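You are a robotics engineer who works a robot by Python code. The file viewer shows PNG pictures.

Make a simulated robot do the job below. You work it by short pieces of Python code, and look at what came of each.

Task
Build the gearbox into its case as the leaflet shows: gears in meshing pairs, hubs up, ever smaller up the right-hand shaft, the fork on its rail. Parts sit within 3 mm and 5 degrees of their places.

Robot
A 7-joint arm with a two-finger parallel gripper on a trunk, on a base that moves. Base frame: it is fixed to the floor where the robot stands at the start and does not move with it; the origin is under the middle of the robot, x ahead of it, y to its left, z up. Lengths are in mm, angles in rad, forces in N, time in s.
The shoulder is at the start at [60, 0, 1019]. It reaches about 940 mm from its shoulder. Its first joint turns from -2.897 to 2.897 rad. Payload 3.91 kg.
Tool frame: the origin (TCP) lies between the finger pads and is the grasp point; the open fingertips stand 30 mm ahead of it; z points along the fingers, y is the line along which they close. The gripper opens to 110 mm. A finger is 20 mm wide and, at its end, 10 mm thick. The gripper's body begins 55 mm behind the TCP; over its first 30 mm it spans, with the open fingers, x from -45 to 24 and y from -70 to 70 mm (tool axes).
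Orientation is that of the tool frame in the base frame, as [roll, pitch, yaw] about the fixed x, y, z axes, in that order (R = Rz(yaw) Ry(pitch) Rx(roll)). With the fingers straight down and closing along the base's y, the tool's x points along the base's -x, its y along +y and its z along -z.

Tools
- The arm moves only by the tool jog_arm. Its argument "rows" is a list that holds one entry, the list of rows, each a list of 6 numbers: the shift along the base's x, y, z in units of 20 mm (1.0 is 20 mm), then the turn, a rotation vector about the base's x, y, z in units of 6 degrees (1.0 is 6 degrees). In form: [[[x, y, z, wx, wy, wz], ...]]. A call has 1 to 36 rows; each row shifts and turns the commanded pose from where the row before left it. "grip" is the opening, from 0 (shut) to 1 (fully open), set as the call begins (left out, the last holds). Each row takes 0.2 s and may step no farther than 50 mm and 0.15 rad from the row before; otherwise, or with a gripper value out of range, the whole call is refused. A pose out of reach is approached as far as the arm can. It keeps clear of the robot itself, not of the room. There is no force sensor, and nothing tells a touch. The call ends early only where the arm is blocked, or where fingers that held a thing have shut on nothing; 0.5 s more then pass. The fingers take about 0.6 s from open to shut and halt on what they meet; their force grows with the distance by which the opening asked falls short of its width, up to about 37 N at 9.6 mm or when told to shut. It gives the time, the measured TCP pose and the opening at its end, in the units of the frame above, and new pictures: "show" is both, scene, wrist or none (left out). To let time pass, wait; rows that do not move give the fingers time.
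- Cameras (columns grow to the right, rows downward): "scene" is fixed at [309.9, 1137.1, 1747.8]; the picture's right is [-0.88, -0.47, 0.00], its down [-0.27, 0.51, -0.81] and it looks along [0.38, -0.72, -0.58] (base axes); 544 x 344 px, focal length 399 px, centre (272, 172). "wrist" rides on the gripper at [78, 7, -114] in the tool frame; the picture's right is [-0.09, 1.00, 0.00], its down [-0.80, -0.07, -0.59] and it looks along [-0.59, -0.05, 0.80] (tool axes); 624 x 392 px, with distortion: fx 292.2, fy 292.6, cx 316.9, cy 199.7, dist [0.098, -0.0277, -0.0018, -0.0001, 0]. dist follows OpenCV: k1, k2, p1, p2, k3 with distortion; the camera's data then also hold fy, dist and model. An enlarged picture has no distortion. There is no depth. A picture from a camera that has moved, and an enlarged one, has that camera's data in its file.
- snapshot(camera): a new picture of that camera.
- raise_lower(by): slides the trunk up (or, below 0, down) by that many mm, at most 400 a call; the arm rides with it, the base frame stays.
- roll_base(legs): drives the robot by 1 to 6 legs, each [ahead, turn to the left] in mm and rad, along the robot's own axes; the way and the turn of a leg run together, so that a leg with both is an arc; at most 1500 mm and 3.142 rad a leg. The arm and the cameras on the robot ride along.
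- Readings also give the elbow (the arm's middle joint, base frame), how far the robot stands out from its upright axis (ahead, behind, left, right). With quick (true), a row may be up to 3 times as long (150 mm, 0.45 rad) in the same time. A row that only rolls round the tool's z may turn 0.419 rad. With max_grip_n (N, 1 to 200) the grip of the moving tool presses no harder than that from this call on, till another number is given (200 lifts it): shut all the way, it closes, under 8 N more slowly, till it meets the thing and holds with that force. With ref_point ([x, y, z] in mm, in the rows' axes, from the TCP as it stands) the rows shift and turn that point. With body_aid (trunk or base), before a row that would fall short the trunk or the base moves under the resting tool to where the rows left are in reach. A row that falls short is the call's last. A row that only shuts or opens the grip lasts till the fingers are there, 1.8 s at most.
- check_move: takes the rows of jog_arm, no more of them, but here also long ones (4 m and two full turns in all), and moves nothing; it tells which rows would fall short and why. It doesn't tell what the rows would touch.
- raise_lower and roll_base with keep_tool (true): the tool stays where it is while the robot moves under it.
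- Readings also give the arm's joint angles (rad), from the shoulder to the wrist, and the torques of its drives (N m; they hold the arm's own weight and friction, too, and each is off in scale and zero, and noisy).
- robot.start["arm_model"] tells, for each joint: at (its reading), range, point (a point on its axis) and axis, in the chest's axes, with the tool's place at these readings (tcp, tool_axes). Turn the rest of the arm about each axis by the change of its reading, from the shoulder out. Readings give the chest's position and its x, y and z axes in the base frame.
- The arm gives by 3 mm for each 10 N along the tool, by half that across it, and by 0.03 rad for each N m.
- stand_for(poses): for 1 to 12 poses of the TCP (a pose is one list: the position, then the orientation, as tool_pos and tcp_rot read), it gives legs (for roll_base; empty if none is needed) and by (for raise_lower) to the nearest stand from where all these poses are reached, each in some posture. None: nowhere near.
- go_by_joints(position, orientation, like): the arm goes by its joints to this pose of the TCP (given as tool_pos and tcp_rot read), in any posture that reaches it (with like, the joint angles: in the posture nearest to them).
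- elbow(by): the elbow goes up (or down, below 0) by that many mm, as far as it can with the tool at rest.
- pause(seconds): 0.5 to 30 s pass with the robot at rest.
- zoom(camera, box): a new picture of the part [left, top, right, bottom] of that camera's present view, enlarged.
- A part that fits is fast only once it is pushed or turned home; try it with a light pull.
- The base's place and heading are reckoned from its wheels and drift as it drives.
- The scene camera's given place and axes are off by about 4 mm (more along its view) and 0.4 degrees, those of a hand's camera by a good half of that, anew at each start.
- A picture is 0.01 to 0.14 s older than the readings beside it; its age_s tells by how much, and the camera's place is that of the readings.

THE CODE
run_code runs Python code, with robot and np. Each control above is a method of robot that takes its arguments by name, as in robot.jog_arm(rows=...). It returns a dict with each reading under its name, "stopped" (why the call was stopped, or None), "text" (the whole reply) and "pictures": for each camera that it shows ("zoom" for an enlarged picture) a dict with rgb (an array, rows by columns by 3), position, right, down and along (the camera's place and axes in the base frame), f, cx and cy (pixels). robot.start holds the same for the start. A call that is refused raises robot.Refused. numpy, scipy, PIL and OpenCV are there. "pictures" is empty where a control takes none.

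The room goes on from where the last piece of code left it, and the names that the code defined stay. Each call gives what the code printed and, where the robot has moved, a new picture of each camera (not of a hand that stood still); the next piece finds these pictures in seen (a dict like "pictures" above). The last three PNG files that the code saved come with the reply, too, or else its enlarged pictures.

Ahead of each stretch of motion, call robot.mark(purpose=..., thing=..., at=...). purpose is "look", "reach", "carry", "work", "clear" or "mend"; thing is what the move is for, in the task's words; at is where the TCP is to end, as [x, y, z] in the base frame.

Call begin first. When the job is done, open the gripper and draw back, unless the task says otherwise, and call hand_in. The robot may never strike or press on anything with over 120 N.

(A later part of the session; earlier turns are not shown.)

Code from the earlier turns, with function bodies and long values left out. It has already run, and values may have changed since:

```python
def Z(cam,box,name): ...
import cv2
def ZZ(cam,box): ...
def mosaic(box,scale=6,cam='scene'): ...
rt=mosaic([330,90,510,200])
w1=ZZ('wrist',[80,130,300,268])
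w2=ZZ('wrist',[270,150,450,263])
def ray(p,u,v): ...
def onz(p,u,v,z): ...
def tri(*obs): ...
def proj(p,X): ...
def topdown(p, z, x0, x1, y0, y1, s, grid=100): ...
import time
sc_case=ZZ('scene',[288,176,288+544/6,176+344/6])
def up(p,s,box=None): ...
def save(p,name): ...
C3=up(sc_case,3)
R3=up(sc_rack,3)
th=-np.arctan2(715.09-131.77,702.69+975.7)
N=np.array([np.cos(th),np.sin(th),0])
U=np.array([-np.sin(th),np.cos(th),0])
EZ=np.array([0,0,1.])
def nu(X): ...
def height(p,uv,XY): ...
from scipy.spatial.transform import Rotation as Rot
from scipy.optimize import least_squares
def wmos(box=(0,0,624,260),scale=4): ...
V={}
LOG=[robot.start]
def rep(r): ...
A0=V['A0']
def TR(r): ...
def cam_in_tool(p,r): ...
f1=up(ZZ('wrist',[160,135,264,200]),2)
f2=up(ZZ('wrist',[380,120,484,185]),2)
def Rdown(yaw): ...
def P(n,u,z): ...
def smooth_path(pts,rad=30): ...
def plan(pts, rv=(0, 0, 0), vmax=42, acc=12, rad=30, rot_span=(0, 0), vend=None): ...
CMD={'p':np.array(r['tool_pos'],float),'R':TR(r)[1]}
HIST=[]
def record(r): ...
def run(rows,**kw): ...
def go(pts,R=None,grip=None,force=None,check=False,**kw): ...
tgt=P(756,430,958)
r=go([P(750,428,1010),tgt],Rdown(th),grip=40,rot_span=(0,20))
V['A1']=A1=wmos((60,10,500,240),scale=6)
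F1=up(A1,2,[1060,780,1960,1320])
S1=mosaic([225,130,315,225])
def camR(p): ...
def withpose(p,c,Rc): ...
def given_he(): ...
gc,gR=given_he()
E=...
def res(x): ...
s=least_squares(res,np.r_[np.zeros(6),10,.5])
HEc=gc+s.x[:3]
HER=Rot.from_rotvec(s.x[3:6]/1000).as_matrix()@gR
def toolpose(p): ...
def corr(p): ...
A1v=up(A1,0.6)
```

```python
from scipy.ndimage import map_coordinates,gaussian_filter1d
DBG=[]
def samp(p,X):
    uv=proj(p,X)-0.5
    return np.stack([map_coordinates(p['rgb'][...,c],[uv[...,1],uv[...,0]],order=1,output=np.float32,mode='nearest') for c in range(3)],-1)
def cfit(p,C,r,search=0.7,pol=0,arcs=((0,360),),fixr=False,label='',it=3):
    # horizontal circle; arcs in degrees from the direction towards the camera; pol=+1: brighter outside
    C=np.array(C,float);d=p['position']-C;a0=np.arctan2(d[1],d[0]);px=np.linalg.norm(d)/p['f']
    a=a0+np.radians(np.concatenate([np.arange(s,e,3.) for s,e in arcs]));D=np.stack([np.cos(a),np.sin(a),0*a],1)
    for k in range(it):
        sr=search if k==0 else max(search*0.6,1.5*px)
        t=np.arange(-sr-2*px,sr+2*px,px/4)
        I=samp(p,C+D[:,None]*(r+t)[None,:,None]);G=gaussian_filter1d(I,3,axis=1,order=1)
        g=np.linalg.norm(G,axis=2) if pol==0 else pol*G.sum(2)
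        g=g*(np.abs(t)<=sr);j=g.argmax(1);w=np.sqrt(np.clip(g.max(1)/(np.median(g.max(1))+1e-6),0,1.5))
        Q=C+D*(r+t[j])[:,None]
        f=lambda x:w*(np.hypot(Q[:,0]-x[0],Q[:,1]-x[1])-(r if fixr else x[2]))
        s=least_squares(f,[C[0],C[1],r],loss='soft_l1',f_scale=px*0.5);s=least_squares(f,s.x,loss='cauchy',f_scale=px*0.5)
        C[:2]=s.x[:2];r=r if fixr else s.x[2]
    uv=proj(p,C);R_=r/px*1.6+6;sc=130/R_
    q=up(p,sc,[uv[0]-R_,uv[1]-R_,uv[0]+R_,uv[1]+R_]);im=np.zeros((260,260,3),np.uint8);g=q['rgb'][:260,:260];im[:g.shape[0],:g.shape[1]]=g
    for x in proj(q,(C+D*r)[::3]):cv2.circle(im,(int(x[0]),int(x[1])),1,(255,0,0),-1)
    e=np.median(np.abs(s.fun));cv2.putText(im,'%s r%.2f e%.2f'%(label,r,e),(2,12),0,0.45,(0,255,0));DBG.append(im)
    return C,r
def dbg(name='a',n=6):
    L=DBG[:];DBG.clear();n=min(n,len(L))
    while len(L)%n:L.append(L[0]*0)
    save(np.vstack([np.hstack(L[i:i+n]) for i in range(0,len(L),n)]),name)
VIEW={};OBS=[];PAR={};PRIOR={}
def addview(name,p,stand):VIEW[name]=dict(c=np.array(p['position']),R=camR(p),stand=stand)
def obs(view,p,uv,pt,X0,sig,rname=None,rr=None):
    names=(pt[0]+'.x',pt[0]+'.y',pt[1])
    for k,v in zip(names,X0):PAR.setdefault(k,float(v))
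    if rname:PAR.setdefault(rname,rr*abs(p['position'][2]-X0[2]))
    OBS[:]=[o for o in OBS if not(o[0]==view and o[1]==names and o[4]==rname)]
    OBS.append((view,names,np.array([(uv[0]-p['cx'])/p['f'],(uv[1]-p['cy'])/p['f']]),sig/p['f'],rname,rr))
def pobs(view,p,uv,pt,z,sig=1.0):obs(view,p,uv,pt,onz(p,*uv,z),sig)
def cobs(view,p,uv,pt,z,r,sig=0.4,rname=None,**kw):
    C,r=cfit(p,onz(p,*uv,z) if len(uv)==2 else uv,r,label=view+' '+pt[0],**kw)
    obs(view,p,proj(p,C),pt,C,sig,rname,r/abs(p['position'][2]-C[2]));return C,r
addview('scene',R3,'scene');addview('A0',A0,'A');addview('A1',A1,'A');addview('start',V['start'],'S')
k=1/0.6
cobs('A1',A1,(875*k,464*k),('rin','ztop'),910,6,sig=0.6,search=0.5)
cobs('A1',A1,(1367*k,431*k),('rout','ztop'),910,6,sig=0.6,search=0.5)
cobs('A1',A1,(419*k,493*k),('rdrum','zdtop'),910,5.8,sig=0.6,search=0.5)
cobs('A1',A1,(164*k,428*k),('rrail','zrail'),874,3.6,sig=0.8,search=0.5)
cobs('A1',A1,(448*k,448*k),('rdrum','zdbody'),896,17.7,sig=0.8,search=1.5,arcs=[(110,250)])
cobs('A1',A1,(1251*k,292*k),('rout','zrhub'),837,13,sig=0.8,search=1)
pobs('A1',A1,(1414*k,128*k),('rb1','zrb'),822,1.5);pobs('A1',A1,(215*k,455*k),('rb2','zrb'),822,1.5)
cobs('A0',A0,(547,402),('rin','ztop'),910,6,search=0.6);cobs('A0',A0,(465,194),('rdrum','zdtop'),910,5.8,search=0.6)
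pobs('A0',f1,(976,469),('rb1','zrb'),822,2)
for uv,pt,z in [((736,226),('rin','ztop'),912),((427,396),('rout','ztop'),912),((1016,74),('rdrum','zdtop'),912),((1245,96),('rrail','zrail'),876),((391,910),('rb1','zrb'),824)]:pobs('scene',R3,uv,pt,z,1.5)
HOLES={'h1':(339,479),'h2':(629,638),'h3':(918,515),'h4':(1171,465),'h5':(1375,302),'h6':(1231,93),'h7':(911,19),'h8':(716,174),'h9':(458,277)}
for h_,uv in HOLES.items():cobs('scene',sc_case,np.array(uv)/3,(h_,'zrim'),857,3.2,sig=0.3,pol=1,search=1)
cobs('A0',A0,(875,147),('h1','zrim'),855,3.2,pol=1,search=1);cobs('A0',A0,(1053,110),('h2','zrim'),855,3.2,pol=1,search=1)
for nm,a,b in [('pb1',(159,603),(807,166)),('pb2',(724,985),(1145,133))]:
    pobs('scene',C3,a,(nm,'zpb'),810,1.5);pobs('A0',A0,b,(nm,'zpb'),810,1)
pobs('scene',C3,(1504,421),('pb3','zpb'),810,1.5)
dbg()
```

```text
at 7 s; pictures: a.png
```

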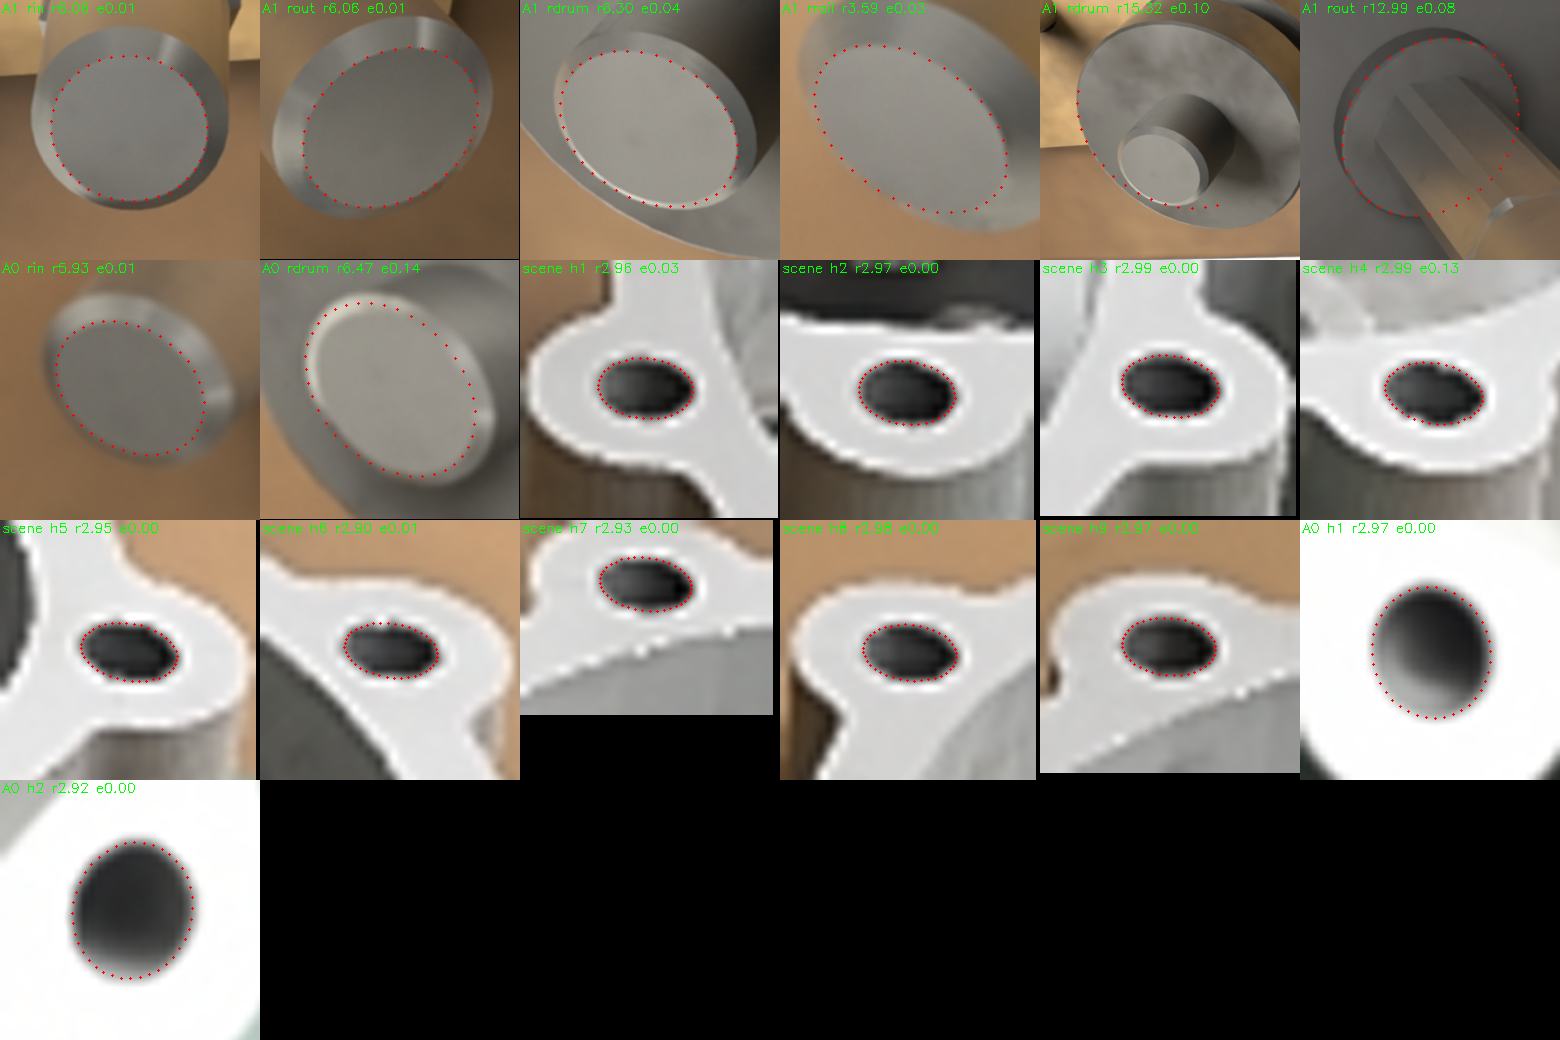

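```python
OBS[:]=[o for o in OBS if o[1][2]!='zdbody'];PAR.pop('zdbody')
pobs('A0',A0,(465.5,194.5),('rdrum','zdtop'),910,0.8)
FE=[]
for p,w,s_,k_,pts in E:
    for uv in pts:FE.append((np.array([(uv[0]-p['cx'])/p['f'],(uv[1]-p['cy'])/p['f'],1]),w,s_,k_))
def rv3(v):return Rot.from_rotvec(np.asarray(v)/1000).as_matrix()
def vec(D,n,k):return np.array([D.get('%s#%d'%(n,i),0.) for i in range(k)])
STC=np.array([600.,0,0])
def standT(D,st):
    s=vec(D,'st'+st,6);R=rv3(s[3:]);return R,STC+800*EZ-R@(STC+800*EZ)+s[:3]
def vtool(D,name):
    v=VIEW[name];R=v['R']@gR.T;t=v['c']-R@gc;d=vec(D,'v'+name,6)
    Rs,ts=standT(D,v['stand']);return Rs@(t+d[:3])+ts,Rs@rv3(d[3:])@R
def vpose(D,name):
    v=VIEW[name]
    if v['stand']=='scene':
        d=vec(D,'vscene',6);return v['c']+d[:3],rv3(d[3:])@v['R']
    t,R=vtool(D,name);h=vec(D,'he',6);return t+R@(gc+h[:3]),R@rv3(h[3:])@gR
def W(name,p):return withpose(p,*vpose(PAR,name))
def bundle(free=None,verbose=True):
    pr=dict(PRIOR)
    for i in range(6):pr['he#%d'%i]=(0,2.5 if i<3 else 4)
    pr['hw']=(9.8,.4);pr['bump']=(0.8,.4)
    for n,v in VIEW.items():
        for i in range(6):
            pr['v%s#%d'%(n,i)]=(0,(6 if i<3 else 7) if n=='scene' else (0.45 if i<3 else 1.5))
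            if v['stand'] not in('A','scene'):pr['st%s#%d'%(v['stand'],i)]=(0,[10,10,.5,1,1,20][i])
    for k,(m,s) in pr.items():PAR.setdefault(k,m)
    used=set(pr)|{n for o in OBS for n in o[1]}|{o[4] for o in OBS if o[4]}
    keys=[k for k in PAR if k in used and (free is None or free(k))]
    def f(x,detail=False):
        D=dict(PAR);D.update(zip(keys,x));vp={n:vpose(D,n) for n in VIEW}
        X=np.array([[D[n] for n in o[1]] for o in OBS])-np.array([vp[o[0]][0] for o in OBS])
        Xc=np.einsum('ij,ijk->ik',X,np.array([vp[o[0]][1] for o in OBS]))
        e=(Xc[:,:2]/Xc[:,2:]-np.array([o[2] for o in OBS]));sg=np.array([o[3] for o in OBS])
        er=[(D[o[4]]-o[5]*abs(X[i,2]))/np.hypot(0.03,sg[i]*Xc[i,2]) for i,o in enumerate(OBS) if o[4]]
        if detail:return e/sg[:,None],e*Xc[:,2:]
        h=vec(D,'he',6);c=gc+h[:3];Rc=rv3(h[3:])@gR;o=[];hw=D['hw']
        for d_,w,s,k in FE:
            dd=Rc@d_;y=s*(w/2+D['bump'])
            i,j,a,b={'ni':(0,1,hw,y),'fi':(0,1,-hw,y),'tn':(0,2,hw,29.8),'ti':(1,2,y,29.8)}[k]
            o.append(((a-c[i])*dd[j]-(b-c[j])*dd[i])/np.hypot(dd[i],dd[j])/0.25)
        e=(e/sg[:,None]).ravel();e=np.sign(e)*np.sqrt(8*(np.sqrt(1+e*e/4)-1))
        return np.r_[e,er,o,[(D[k]-m)/s for k,(m,s) in pr.items()]]
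    s=least_squares(f,[PAR[k] for k in keys],method='lm',diff_step=None,max_nfev=12*len(keys));PAR.update(zip(keys,s.x))
    global SD
    SD=dict(zip(keys,np.sqrt(np.abs(np.diag(np.linalg.pinv(s.jac.T@s.jac))))))
    e,mm=f(s.x,True)
    print('cost',round(2*s.cost,1),'dof',len(s.fun)-len(keys),'bad',[(o[0],o[1][0],o[1][2],np.round(m,2).tolist()) for o,a,m in zip(OBS,e,mm) if np.abs(a).max()>3])
    if verbose:
        print('he',vec(PAR,'he',6),'+-',vec(SD,'he',6))
        for n in ['scene']+list(VIEW)[1:][-4:]:print(n,vec(PAR,'v'+n,6))
        for st in {v['stand'] for v in VIEW.values()}-{'A','scene'}:print('stand',st,vec(PAR,'st'+st,6))
        print({k:(round(float(PAR[k]),2),round(float(SD[k]),2)) for k in keys if k[0] in 'zR' and '.' not in k})
def PT(a,z):return np.array([PAR[a+'.x'],PAR[a+'.y'],PAR[z] if isinstance(z,str) else z])
h=388
for nm,zn,z,a,b in [('g35','zhubT',817,(509,372),(w2,187,667-h)),('g25','zhubT',817,(751,232),(w1,170,165)),('nut','znut',815,(531,491),(w2,443,587-h)),('cb1','zcb',810,(575,335),(w1,539,253)),('cb2','zcb',810,(650,285),(w1,372,222))]:
    pobs('scene',rt,a,(nm,zn),z,1);pobs('start',b[0],b[1:],(nm,zn),z,1)
t=time.time();bundle();print(time.time()-t)
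for k in ['rin','rout','rdrum','rrail']:print(k,nu(PT(k,'ztop')),SD[k+'.x'],SD[k+'.y'])
t,R=vtool(PAR,'A1');print('tool',nu(t),'cmd',nu(CMD['p']),'shaft in tool',R.T@(PT('rin','ztop')-t),R[:,2]*1000)
```

```text
cost 49.4 dof 56 bad []
he [ 0.99  1.54  0.55 -4.73 -3.28  2.03] +- [0.36 0.25 0.45 1.35 1.79 1.53]
scene [  8.73  -6.36  -7.63  -0.73  -3.7  -13.17]
A0 [-0.6  -0.04  0.01 -0.42  1.37 -0.34]
A1 [ 0.55  0.07  0.05 -0.33 -0.34  1.19]
start [-0.    0.   -0.01  0.06  0.06  0.01]
stand S [-1.8   2.18 -0.01  0.04 -0.01 -4.83]
{'ztop': (914.84, 0.87), 'zdtop': (914.47, 0.88), 'zrail': (878.08, 1.45), 'zrhub': (841.8, 1.15), 'zrb': (825.33, 1.09), 'zrim': (858.97, 1.07), 'zpb': (813.02, 1.2), 'zhubT': (821.07, 4.08), 'znut': (818.71, 3.89), 'zcb': (814.24, 4.15)}
0.3576059341430664
rin [749.93 426.06 914.84] 0.5268882603299612 0.38629516429389577
rout [751.33 503.74 914.84] 0.6276222118960604 0.48289646264160363
rdrum [748.79 351.27 914.84] 0.48538566591167376 0.47369825730467263
rrail [747.04 286.11 914.84] 0.5218900767094781 1.136621667622513
tool [756.71 431.38 957.22] cmd [756. 430. 958.] shaft in tool [ 6.72 -5.25 42.39] [   -1.8     -0.56 -1000.  ]
at 7 s; pictures: none, as the robot has not moved
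```

```python
def squeeze(w=0,force=None,n=1):
    k={'grip':w/110}
    if force is not None:k['max_grip_n']=force
    return run([[0.]*6]*n,**k)
off=t-CMD['p']
g=PT('rin','ztop')+8*EZ-off*0.8
r=go([g+15*EZ,g],rad=12)
r=squeeze()
V['A2']=A2=wmos((60,10,500,240),scale=6);addview('A2',A2,'A');save(up(A2,0.5),'a')
```

```text
t 7.9 stopped None pos [848.9 155.8 924.4] nu [750.71 425.85 924.4 ] rot [-3.141, -0.003, 2.81] w 40.2
  q [1.234, 0.7, -0.183, 1.449, 0.14, 1.005, 0.105] tau [-0.63, -20.77, -0.74, -6.25, -0.05, 0.09, -0.04]
  rows 4 ["joints allow a turn about the tool's z of: [3.491, -3.84]"] trunk [-464.0, 146.0]
  read-cmd [1.56 0.4  0.93] rot mrad [0.42 3.03 2.9 ] cam in cmd [  75.67    6.2  -114.63] cam in read [  77.34    5.47 -113.47]
t 8.4 stopped None pos [848.5 155.7 924.1] nu [750.36 425.62 924.1 ] rot [3.141, -0.002, 2.808] w 13.5
  q [1.234, 0.7, -0.183, 1.45, 0.14, 1.005, 0.103] tau [-0.88, -20.08, -1.44, -7.04, -0.03, 0.02, 0.09]
  rows 1 ["joints allow a turn about the tool's z of: [3.491, -3.84]"] trunk [-464.0, 146.0]
  read-cmd [1.16 0.3  0.63] rot mrad [1.22 1.7  0.89] cam in cmd [  75.96    6.1  -114.43] cam in read [  77.17    5.58 -113.64]
at 8 s; pictures: scene, wrist, a.png
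```

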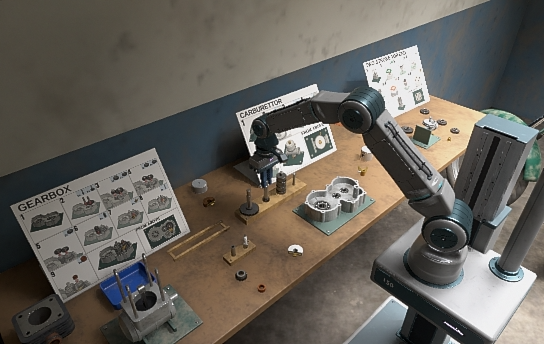

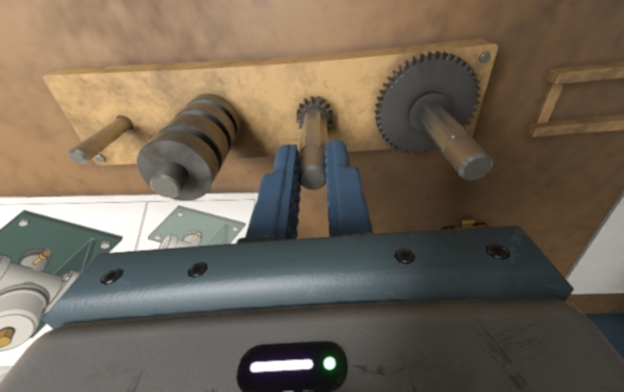

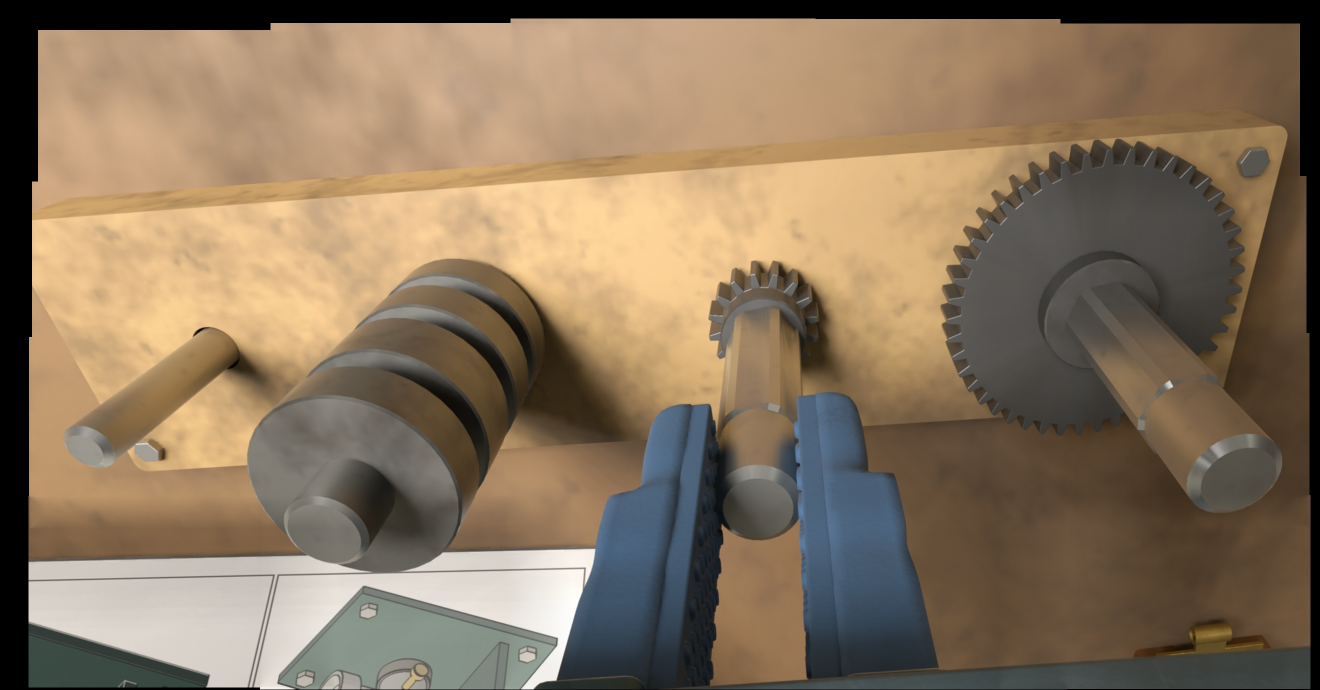

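```python
def held(p):
    # camera in a tool-fixed frame with z up: x = -tool x, y = tool y, z = -tool z
    h=vec(PAR,'he',6);F=np.diag([-1.,1,-1]);return withpose(p,F@(gc+h[:3]),F@rv3(h[3:])@gR)
OBS[:]=[o for o in OBS if not(o[1][2]=='ztop' and o[0] in('A0','A1'))]
for nm,im in [('A0',A0),('A1',A1),('A2',A2)]:
    p=W(nm,im)
    if nm!='A2':cobs(nm,p,PT('rin','ztop'),('rin','ztop'),0,5.85,sig=0.6,search=0.5,rname='Rtop')
    if nm=='A1':cobs(nm,p,PT('rout','ztop'),('rout','ztop'),0,5.85,sig=0.6,search=0.5,rname='Rtop')
cobs('A2',p,(1238*2,478*2),('rout','ztop'),915,5.85,sig=0.6,search=0.5,rname='Rtop')
cobs('A2',p,(324*2,533*2),('rdrum','zdtop'),915,6.1,sig=0.8,search=0.4)
cobs('A2',p,(87*2,448*2),('rrail','zrail'),878,3.5,sig=0.8,search=0.4)
cobs('A2',p,(1102*2,313*2),('rout','zrhub'),841,12.7,sig=0.8,search=0.7)
pobs('A2',p,(1254*2,162*2),('rb1','zrb'),822,1.5);pobs('A2',p,(146*2,452*2),('rb2','zrb'),822,2)
bundle()
print('top in hand',cfit(held(A2),onz(held(A2),758*2,507*2,-9),5.85,search=0.5))
t,R=vtool(PAR,'A2');print('shaft in tool',R.T@(PT('rin','ztop')-t))
p=W('scene',sc_case)
for k,uv in dict(bi=(872,352),bo=(1013,259)).items():
    C,rr=cobs('scene',p,np.array(uv)/3,(k,'zbear'),PAR['zrim']-25.5,16,search=1,pol=1);print(k,nu(C),rr)
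dbg()
def unwrap(p,C,r0,r1,s=8):
    a=np.radians(np.arange(0,360,0.25));rr=np.arange(r1,r0,-1/s)
    X=C+np.stack([np.cos(a)[None]*rr[:,None],np.sin(a)[None]*rr[:,None],0*a[None]*rr[:,None]],-1)
    return samp(p,X).astype(np.uint8)
def ortho(p,C,R=40,s=10,ax=None):
    # picture: up = +n, left = +u
    a,b=ax if ax is not None else (N,U);g=R-(np.arange(int(2*R*s))+.5)/s
    return np.ascontiguousarray(samp(p,C+g[:,None,None]*a+g[None,:,None]*b).astype(np.uint8))
p=W('A2',A2)
save(np.hstack([ortho(p,PT('rout',PAR['zrhub']-7)),ortho(p,PT('rin',PAR['zrhub']-7),20,20)]),'b')
```

```text
cost 62.0 dof 71 bad []
he [ 1.12  1.71  0.51 -3.79 -3.81  2.48] +- [0.35 0.23 0.45 1.25 1.6  1.51]
scene [  9.86  -6.42  -6.26   0.2   -3.41 -14.18]
A0 [-0.61 -0.23 -0.03 -1.12  1.66 -0.62]
A1 [ 0.89 -0.36 -0.21  0.43 -0.31  0.59]
start [-0.    0.01 -0.03  0.11  0.1   0.03]
A2 [-0.34  0.62  0.31 -1.6  -0.62  0.72]
stand S [-1.42  4.71 -0.03  0.09 -0.02 -6.29]
{'ztop': (914.75, 0.74), 'zdtop': (914.13, 0.73), 'zrail': (877.2, 1.17), 'zrhub': (841.63, 0.98), 'zrb': (825.03, 0.93), 'zrim': (858.65, 0.92), 'zpb': (812.62, 1.05), 'zhubT': (821.92, 4.06), 'znut': (819.69, 3.86), 'zcb': (815.12, 4.12), 'Rtop': (5.91, 0.04)}
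top in hand (array([ 0.  , -0.06, -9.  ]), np.float64(5.87360178749571))
shaft in tool [-0.09  0.8   9.18]
bi [586.31 230.92 833.15] 16.1552502153507
bo [585.71 186.3  833.15] 16.15652054642848
at 8 s; pictures: a.png, b.png
```

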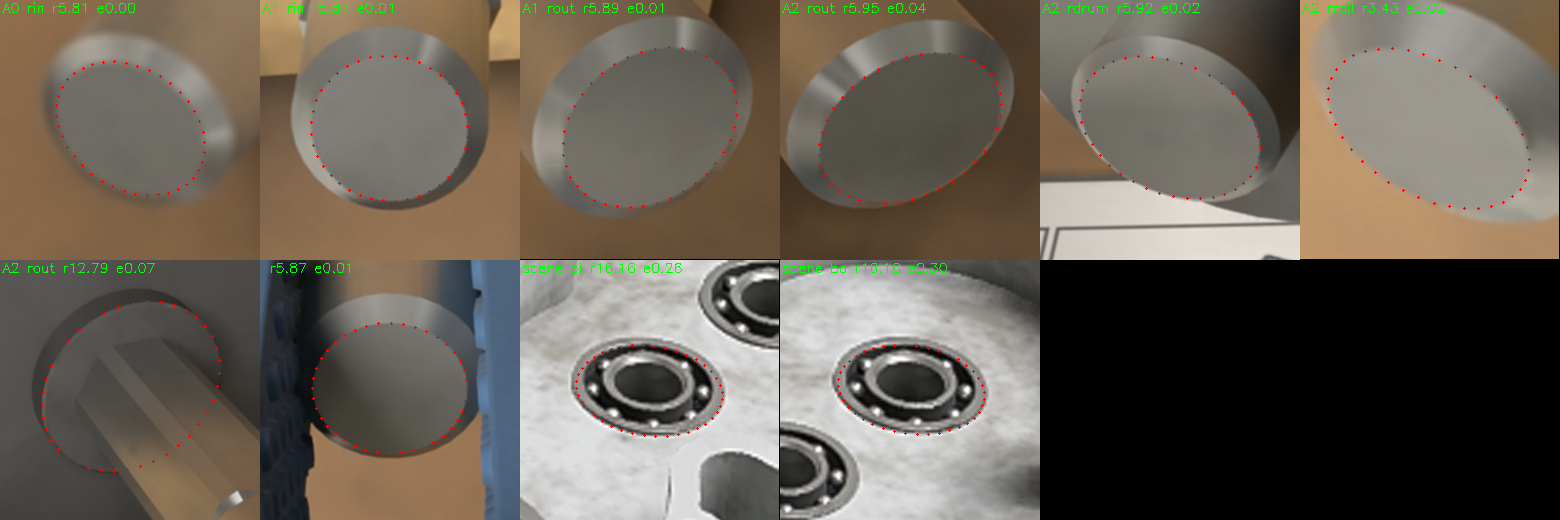

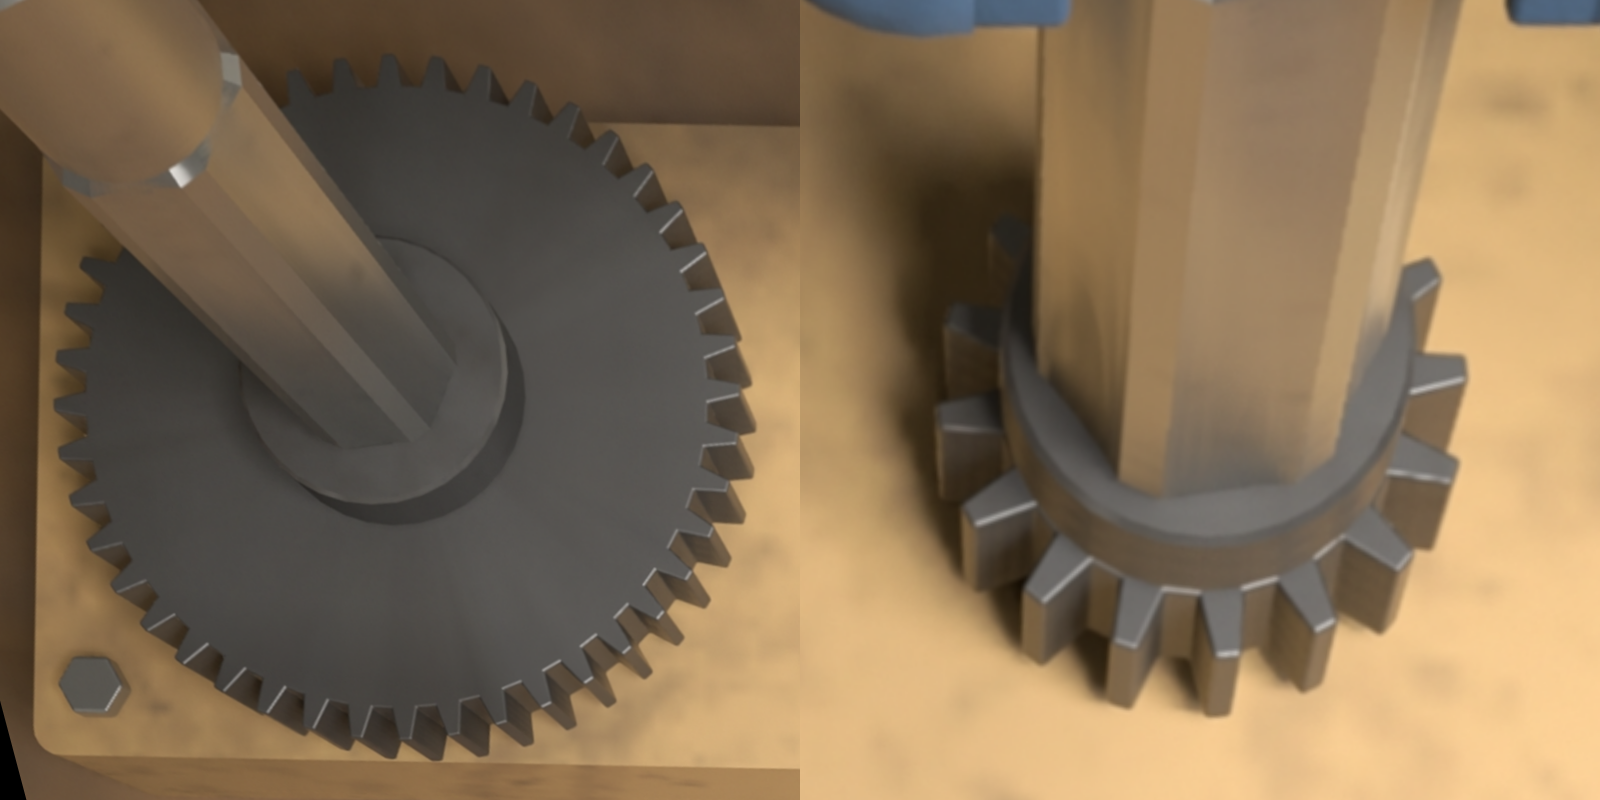

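```python
OBS[:]=[o for o in OBS if o[1][2]!='zbear']
robot.mark(purpose='carry',thing='left-hand shaft',at=P(586.5,231,932).round().tolist())
c=CMD['p']
r=go([c+88*EZ,P(586.5,231,c[2]+88),P(586.5,231,970)],rad=[45,30],acc=10)
def look(name,stand,box=(60,0,560,240),scale=6):
    V[name]=wmos(box,scale);addview(name,V[name],stand);VIEW[name]['cmd']=CMD['p'].copy();VIEW[name]['cmdR']=CMD['R'].copy();VIEW[name]['read']=TR(LOG[-1]);return W(name,V[name])
p=look('A3','A');save(up(p,0.5),'a')
S3=ZZ('scene',[300,160,300+544/6,160+344/6]);save(up(S3,2.5),'b')
```

```text
t 11.3 stopped None pos [631.1  27.  971.1] nu [587.26 232.68 971.1 ] rot [3.141, -0.002, 2.81] w 13.5
  q [1.449, 0.26, -0.328, 2.044, 0.11, 0.855, -0.286] tau [-0.29, -13.24, -0.24, -6.53, 0.07, 0.04, 0.0]
  rows 13 ["joints allow a turn about the tool's z of: [4.189, -2.967]"] trunk [-464.0, 146.0]
  read-cmd [1.27 1.34 1.1 ] rot mrad [1.21 1.7  2.89] cam in cmd [  74.77    7.3  -114.2 ] cam in read [  75.74    5.9  -112.95]
at 11 s; pictures: scene, wrist, a.png, b.png
```

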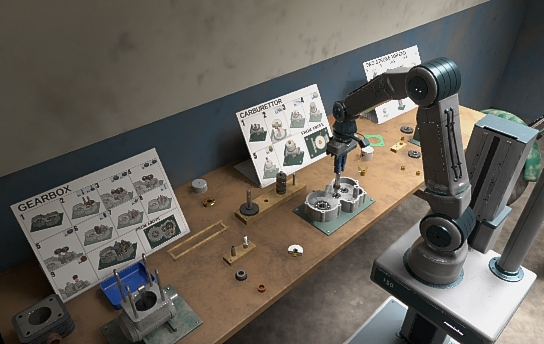

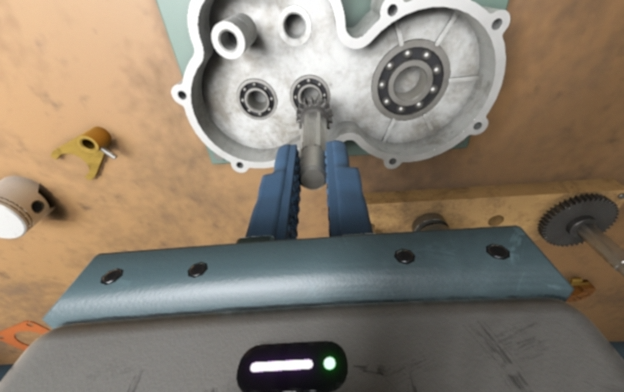

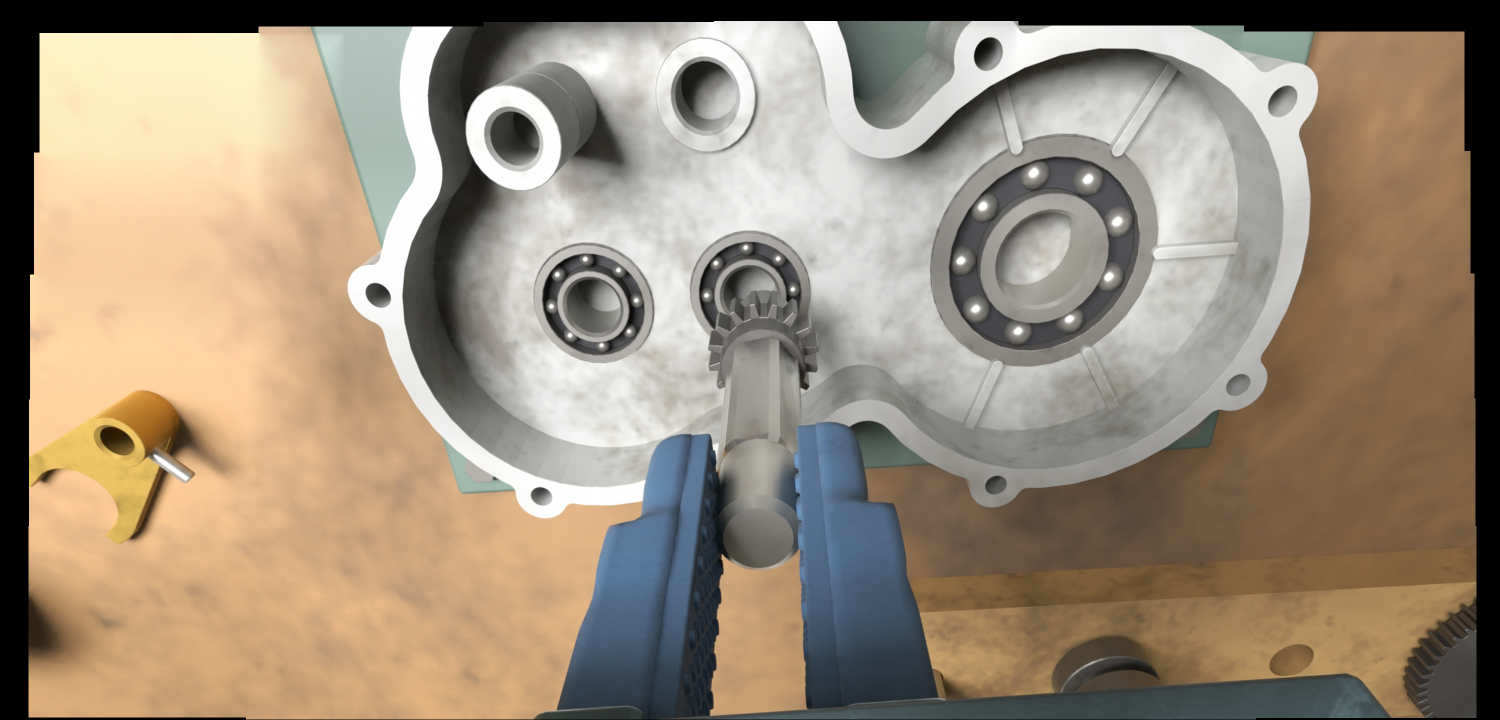

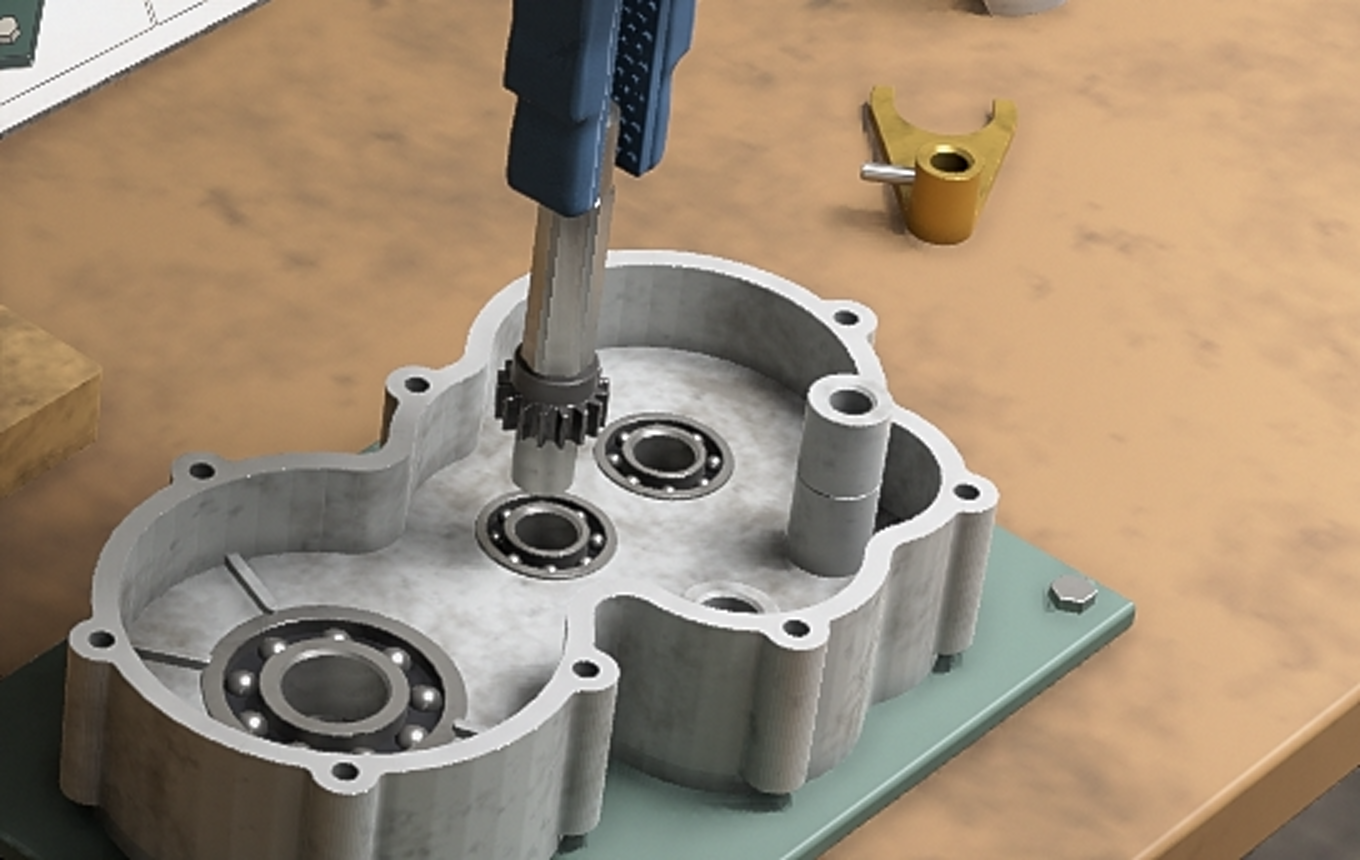

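```python
def holes(view,names,search=1.2):
    p=W(view,V[view])
    for h_ in names:cobs(view,p,PT('h%s'%h_,'zrim'),('h%s'%h_,'zrim'),0,2.95,sig=0.6,pol=1,search=search)
p=W('A3',V['A3'])
for h_,uv in {'h1':(1239,385),'h2':(1283,101),'h3':(988,54),'h6':(378,295),'h7':(541,496),'h9':(995,485)}.items():cobs('A3',p,np.array(uv)*2,(h_,'zrim'),858.6,2.95,sig=0.6,pol=1,search=0.7)
cobs('A3',p,(594*2,304*2),('bo','zbear'),833,16.3,sig=0.7,pol=1,search=1,rname='Rbear')
cobs('A3',p,(750*2,293*2),('bi','zbear'),833,16.3,sig=0.8,pol=1,search=1,arcs=[(-110,110)],rname='Rbear')
cobs('A3',p,(706*2,97*2),('bd','zseat'),833,12.5,sig=0.8,pol=0,search=1)
cobs('A3',p,(514*2,139*2),('bb','zboss'),878,9.8,sig=0.7,pol=-1,search=1,rname='Rboss')
cobs('A3',p,(1045*2,255*2),('bc','zcr'),835,28.5,sig=0.7,pol=1,search=1.5,rname='Rcr')
p=W('scene',sc_case)
for k,uv in dict(bi=(871,353),bo=(1013,259)).items():
    cobs('scene',p,np.array(uv)/3,(k,'zbear'),833,16.9,search=0.6,pol=1,sig=0.5)
cobs('scene',p,np.array((1235,191))/3,('bb','zboss'),878,9.9,search=0.6,pol=-1,sig=0.5)
dbg();bundle()
for k,z in [('bi','zbear'),('bo','zbear'),('bd','zseat'),('bb','zboss'),('bc','zcr')]:print(k,nu(PT(k,z)))
t,R=vtool(PAR,'A3');print('tool',nu(t),'axis',nu(R[:,2])*1000,'stub',nu(t+R[:,2]*117))
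```

```text
cost 76.7 dof 86 bad []
he [ 1.22  1.54  0.26 -3.62 -3.21  0.22] +- [0.32 0.22 0.44 1.14 1.4  1.34]
scene [ 14.05  -6.51  -3.81   0.54   0.61 -14.95]
A1 [ 1.07 -0.52 -0.2   0.08 -0.43  0.39]
start [-0.    0.    0.    0.05  0.02 -0.04]
A2 [-0.18  0.43  0.27 -1.79 -0.68  0.42]
A3 [-0.41  0.71  0.21  0.48  0.25  1.78]
stand S [-1.07  0.06  0.    0.02  0.01 -9.39]
{'ztop': (914.73, 0.67), 'zdtop': (914.16, 0.66), 'zrail': (876.64, 1.0), 'zrhub': (841.42, 0.88), 'zrb': (825.01, 0.81), 'zrim': (858.57, 0.72), 'zpb': (812.51, 0.85), 'zhubT': (821.26, 3.88), 'znut': (819.02, 3.59), 'zcb': (814.45, 3.95), 'Rtop': (5.92, 0.04), 'zbear': (832.92, 0.84), 'Rbear': (17.17, 0.09), 'zseat': (1980.75, 0.25), 'zboss': (878.64, 0.91), 'Rboss': (9.84, 0.09), 'zcr': (1022.6, 0.16), 'Rcr': (7.0, 0.07)}
bi [587.91 228.74 832.92]
bo [587.21 183.98 832.92]
bd [ 408.58  303.61 1980.75]
bb [537.44 184.42 878.64]
bc [ 527.8   257.76 1022.6 ]
tool [588.36 231.98 970.12] axis [   -1.81     0.56 -1000.  ] stub [588.15 232.05 853.12]
at 11 s; pictures: a.png
```

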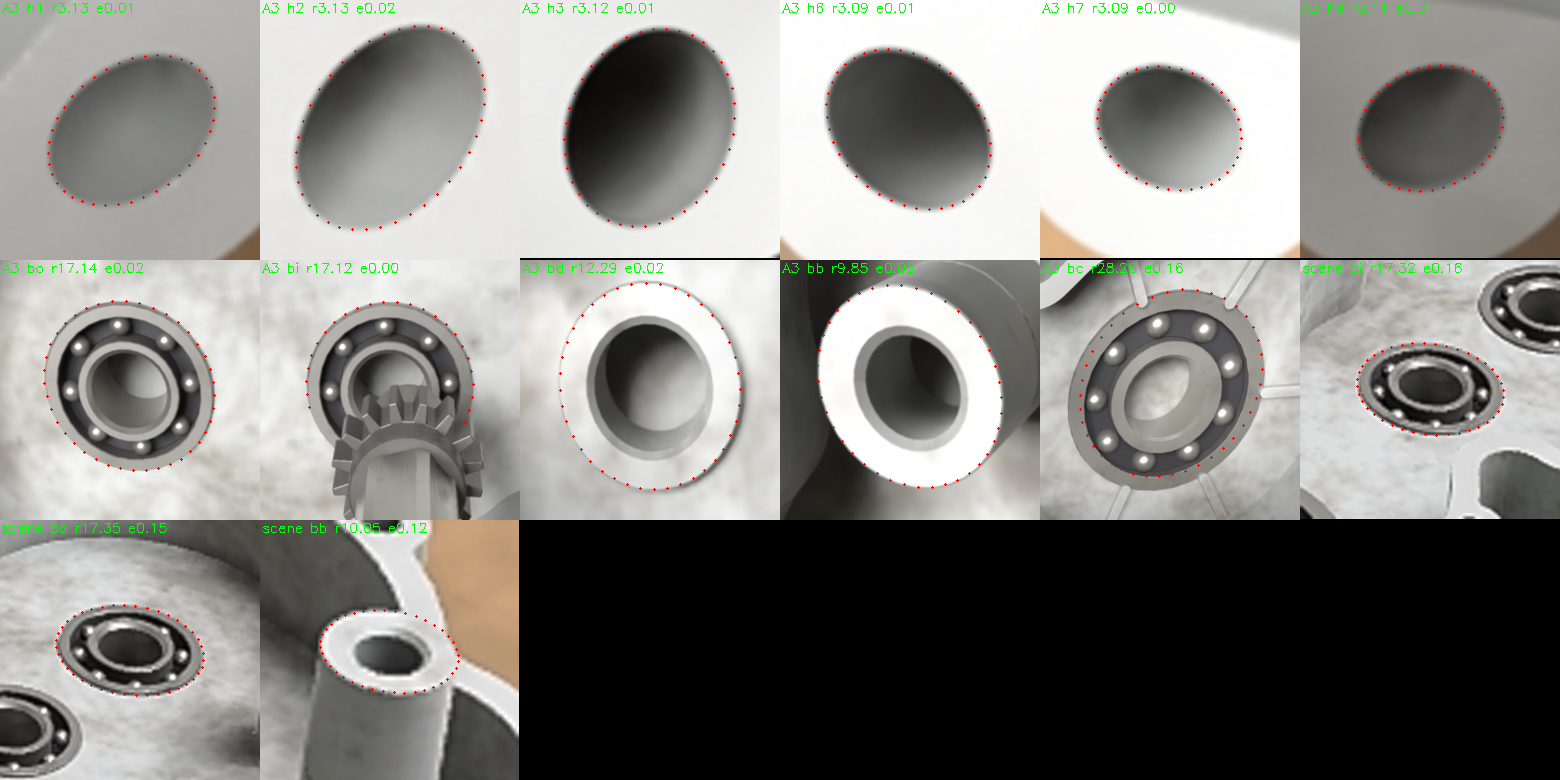

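```python
OBS[:]=[o for o in OBS if o[1][2]!='zcr'];PAR['zseat']=833;PRIOR['zseat']=(833,1.0)
PAR['bd.x'],PAR['bd.y']=onz(W('A3',V['A3']),706*2,97*2,833)[:2]
def vpose(D,name):
    v=VIEW[name]
    if v['stand']=='scene':
        d=vec(D,'vscene',6);Rs,ts=standT(D,'S');return Rs@(v['c']+d[:3])+ts,Rs@rv3(d[3:])@v['R']
    t,R=vtool(D,name);h=vec(D,'he',6);return t+R@(gc+h[:3]),R@rv3(h[3:])@gR
bundle()
def case():
    for k,z in [('bi','zbear'),('bo','zbear'),('bd','zseat'),('bb','zboss')]:print(k,nu(PT(k,z)))
case()
def draw(p,circs,C,half,size=700,pts=()):
    uv=proj(p,C);R_=half*p['f']/np.linalg.norm(C-p['position'])
    q=up(p,size/(2*R_),[uv[0]-R_,uv[1]-R_,uv[0]+R_,uv[1]+R_]);im=np.zeros((size,size,3),np.uint8);g=q['rgb'][:size,:size];im[:g.shape[0],:g.shape[1]]=g
    a=np.radians(np.arange(0,360,6))
    for cc in circs:
        c,rr=cc[:2];ax=cc[2] if len(cc)>2 else EZ;e1=np.cross(ax,U);e1/=np.linalg.norm(e1);e2=np.cross(ax,e1)
        for x in proj(q,c+rr*(np.cos(a)[:,None]*e1+np.sin(a)[:,None]*e2)):cv2.circle(im,(int(x[0]),int(x[1])),1,(255,0,0),-1)
    for X in pts:
        x=proj(q,X);cv2.drawMarker(im,(int(x[0]),int(x[1])),(0,255,0),0,8)
    return im
def cylfit(p,C,r,hs,search=1.0):
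    # sideways offset (mm, along returned direction) and radius of an upright cylinder's outline
    d=C-p['position'];d[2]=0;D=np.linalg.norm(d);e=np.cross(d/D,EZ);px=np.linalg.norm(C-p['position'])/p['f'];out=[]
    t=np.arange(-search-2*px,search+2*px,px/8)
    for s in(-1,1):
        I=samp(p,C+np.asarray(hs,float)[:,None,None]*EZ+(s*r+t)[None,:,None]*e)
        g=np.linalg.norm(gaussian_filter1d(I,5,axis=1,order=1),axis=2);g=(g/(g.max(1,keepdims=True)+.1)).mean(0)*(np.abs(t)<=search);out.append(s*r+t[g.argmax()])
    hw=(out[1]-out[0])/2
    return (out[0]+out[1])/2,hw*D/np.hypot(D,hw),e
t,R=vtool(PAR,'A3');ax=R[:,2];print('tool',nu(t),'stub',nu(t+ax*117))
cir=[(t+ax*9,5.9),(t+ax*82.3,9.8),(t+ax*89,12.75),(t+ax*99,12.75),(t+ax*116,7.5)]
ps=W('scene',S3);pw=W('A3',V['A3'])
print('stub',cylfit(ps,t+ax*112,7.5,np.linspace(-2,2,9),1.5),'spline',cylfit(ps,t+ax*60,8,np.linspace(-12,12,25),1.5))
print(cfit(held(pw),[0,0,-9],5.87,search=0.5),cfit(held(pw),[0,0,-82.3],9.8,search=0.8,arcs=[(-100,100)]));DBG.clear()
save(np.hstack([draw(pw,cir[:4],t+ax*85,20,800),draw(ps,cir+[(PT('bi','zbear'),17.2),(PT('bi','zbear'),7.8)],t+ax*105,40,800)]),'a')
```

```text
cost 65.2 dof 88 bad []
he [ 1.13  1.64  0.27 -3.35 -2.8   0.97] +- [0.32 0.22 0.44 1.14 1.38 1.35]
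scene [ 3.72 -4.9  -3.96  0.17  2.3  -3.29]
A1 [ 1.09 -0.59 -0.18 -0.02 -0.48  0.26]
start [-0.02  0.02 -0.04 -0.16  0.3   0.44]
A2 [-0.18  0.36  0.29 -1.83 -0.71  0.23]
A3 [-0.43  0.77  0.31  0.79  0.34  1.06]
stand S [ -1.36  -4.99  -0.08  -0.01   0.12 -14.05]
{'ztop': (914.71, 0.66), 'zdtop': (914.15, 0.66), 'zrail': (876.42, 1.01), 'zrhub': (841.35, 0.86), 'zrb': (825.11, 0.8), 'zrim': (858.65, 0.72), 'zpb': (812.62, 0.85), 'zhubT': (818.67, 2.76), 'znut': (816.83, 2.45), 'zcb': (811.82, 2.82), 'Rtop': (5.92, 0.04), 'zbear': (833.06, 0.85), 'Rbear': (17.16, 0.09), 'zseat': (833.0, 1.0), 'zboss': (878.81, 0.92), 'Rboss': (9.84, 0.09)}
bi [587.79 228.79 833.06]
bo [587.03 184.05 833.06]
bd [538.22 222.55 833.  ]
bb [537.31 184.57 878.81]
tool [588.32 232.02 970.21] stub [588.09 232.12 853.21]
stub (np.float64(-0.5917545027140663), np.float64(7.4241570357214055), array([-0.96, -0.26,  0.  ])) spline (np.float64(-0.3890937790116755), np.float64(8.444133225477369), array([-0.96, -0.26,  0.  ]))
(array([-0.03, -0.05, -9.  ]), np.float64(5.86663952784068)) (array([  0.4 ,   0.38, -82.3 ]), np.float64(9.6740568077019))
at 11 s; pictures: a.png
```

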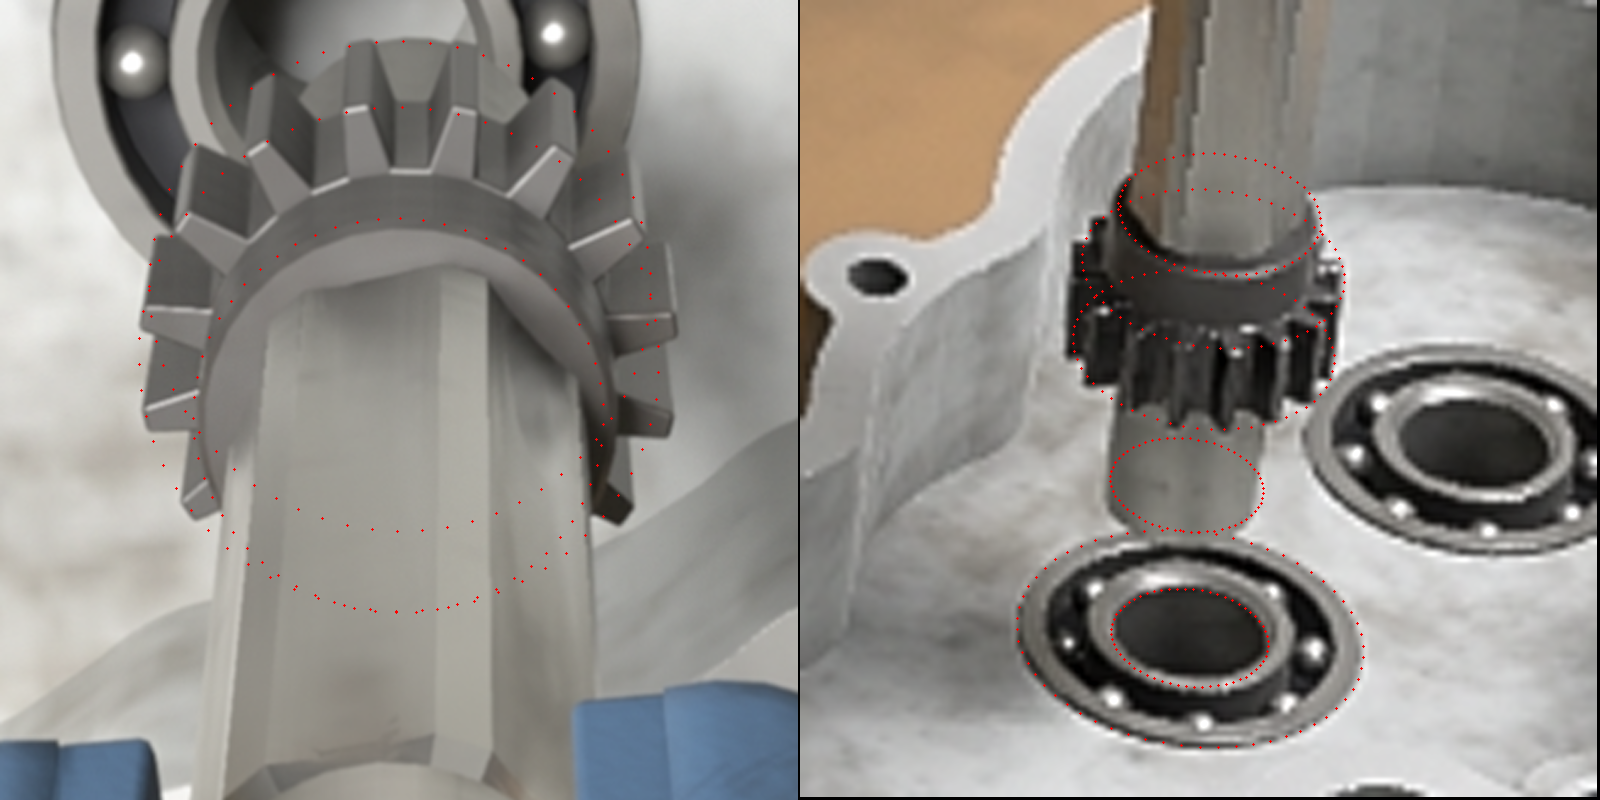

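```python
c=CMD['p']+P(-0.7,-3.8,0)
r=go([c-8*EZ,c-18*EZ],rad=6,acc=8)
def loc(name,stand,hs=(1,2,3,6,7,9),guess=None,show=True):
    look(name,stand);p=W(name,V[name]);H,Wd=p['rgb'].shape[:2];use=[]
    for h_ in hs:
        uv=proj(p,PT('h%s'%h_,'zrim'))
        if 100<uv[0]<Wd-100 and 95<uv[1]<H-60:use.append(h_)
    holes(name,use,search=2.2);bundle(free=lambda k:k.startswith('v'+name+'#'),verbose=False);DBG.clear()
    holes(name,use,search=0.6);bundle(free=lambda k:k.startswith('v'+name+'#'),verbose=False)
    t,R=vtool(PAR,name);print(name,use,'tool',nu(t),'axis',nu(R[:,2])[:2]*1000,'tool-cmd',nu(t-CMD['p']),'tool-read',nu(t-VIEW[name]['read'][0]),'d',vec(PAR,'v'+name,6))
    return t,R
t,R=loc('A4','A');ax=R[:,2]
print('stub-bearing',nu(t+ax*117+P(.4,.5,0)-PT('bi','zbear')))
def scase():return W('scene',ZZ('scene',[300,160,300+544/6,160+344/6]))
ps=scase();print(cylfit(ps,PT('bi','zbear')+7*EZ,7.45,np.linspace(-2,2,9),2))
dbg('a');save(up(V['A4'],0.5),'b');save(up(ps,2.5),'c')
```

```text
t 12.4 stopped None pos [628.6  24.  952.4] nu [585.88 229.03 952.4 ] rot [3.142, 0.004, 2.81] w 13.5
  q [1.461, 0.288, -0.328, 2.068, 0.129, 0.803, -0.312] tau [-0.88, -12.79, -0.71, -5.03, -0.11, 0.32, 0.07]
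  rows 4 ["joints allow a turn about the tool's z of: [4.189, -2.967]"] trunk [-464.0, 146.0]
  read-cmd [0.68 1.7  0.4 ] rot mrad [-1.69 -3.65  2.89] cam in cmd [  77.83    8.52 -113.9 ] cam in read [  77.44    6.87 -113.81]
cost 83.0 dof 220 bad []
cost 82.9 dof 220 bad []
A4 [1, 2, 3, 6, 7, 9] tool [586.89 227.94 951.65] axis [ 0.83 -0.39] tool-cmd [ 1.09  0.74 -0.35] tool-read [ 1.01 -1.09 -0.75] d [ 1.03 -1.43 -0.11 -1.38  0.22  0.59]
stub-bearing [-0.4  -0.4   1.58]
(np.float64(-0.3579101519119403), np.float64(8.86269709755402), array([-0.96, -0.26,  0.  ]))
at 12 s; pictures: scene, wrist, a.png, b.png, c.png
```

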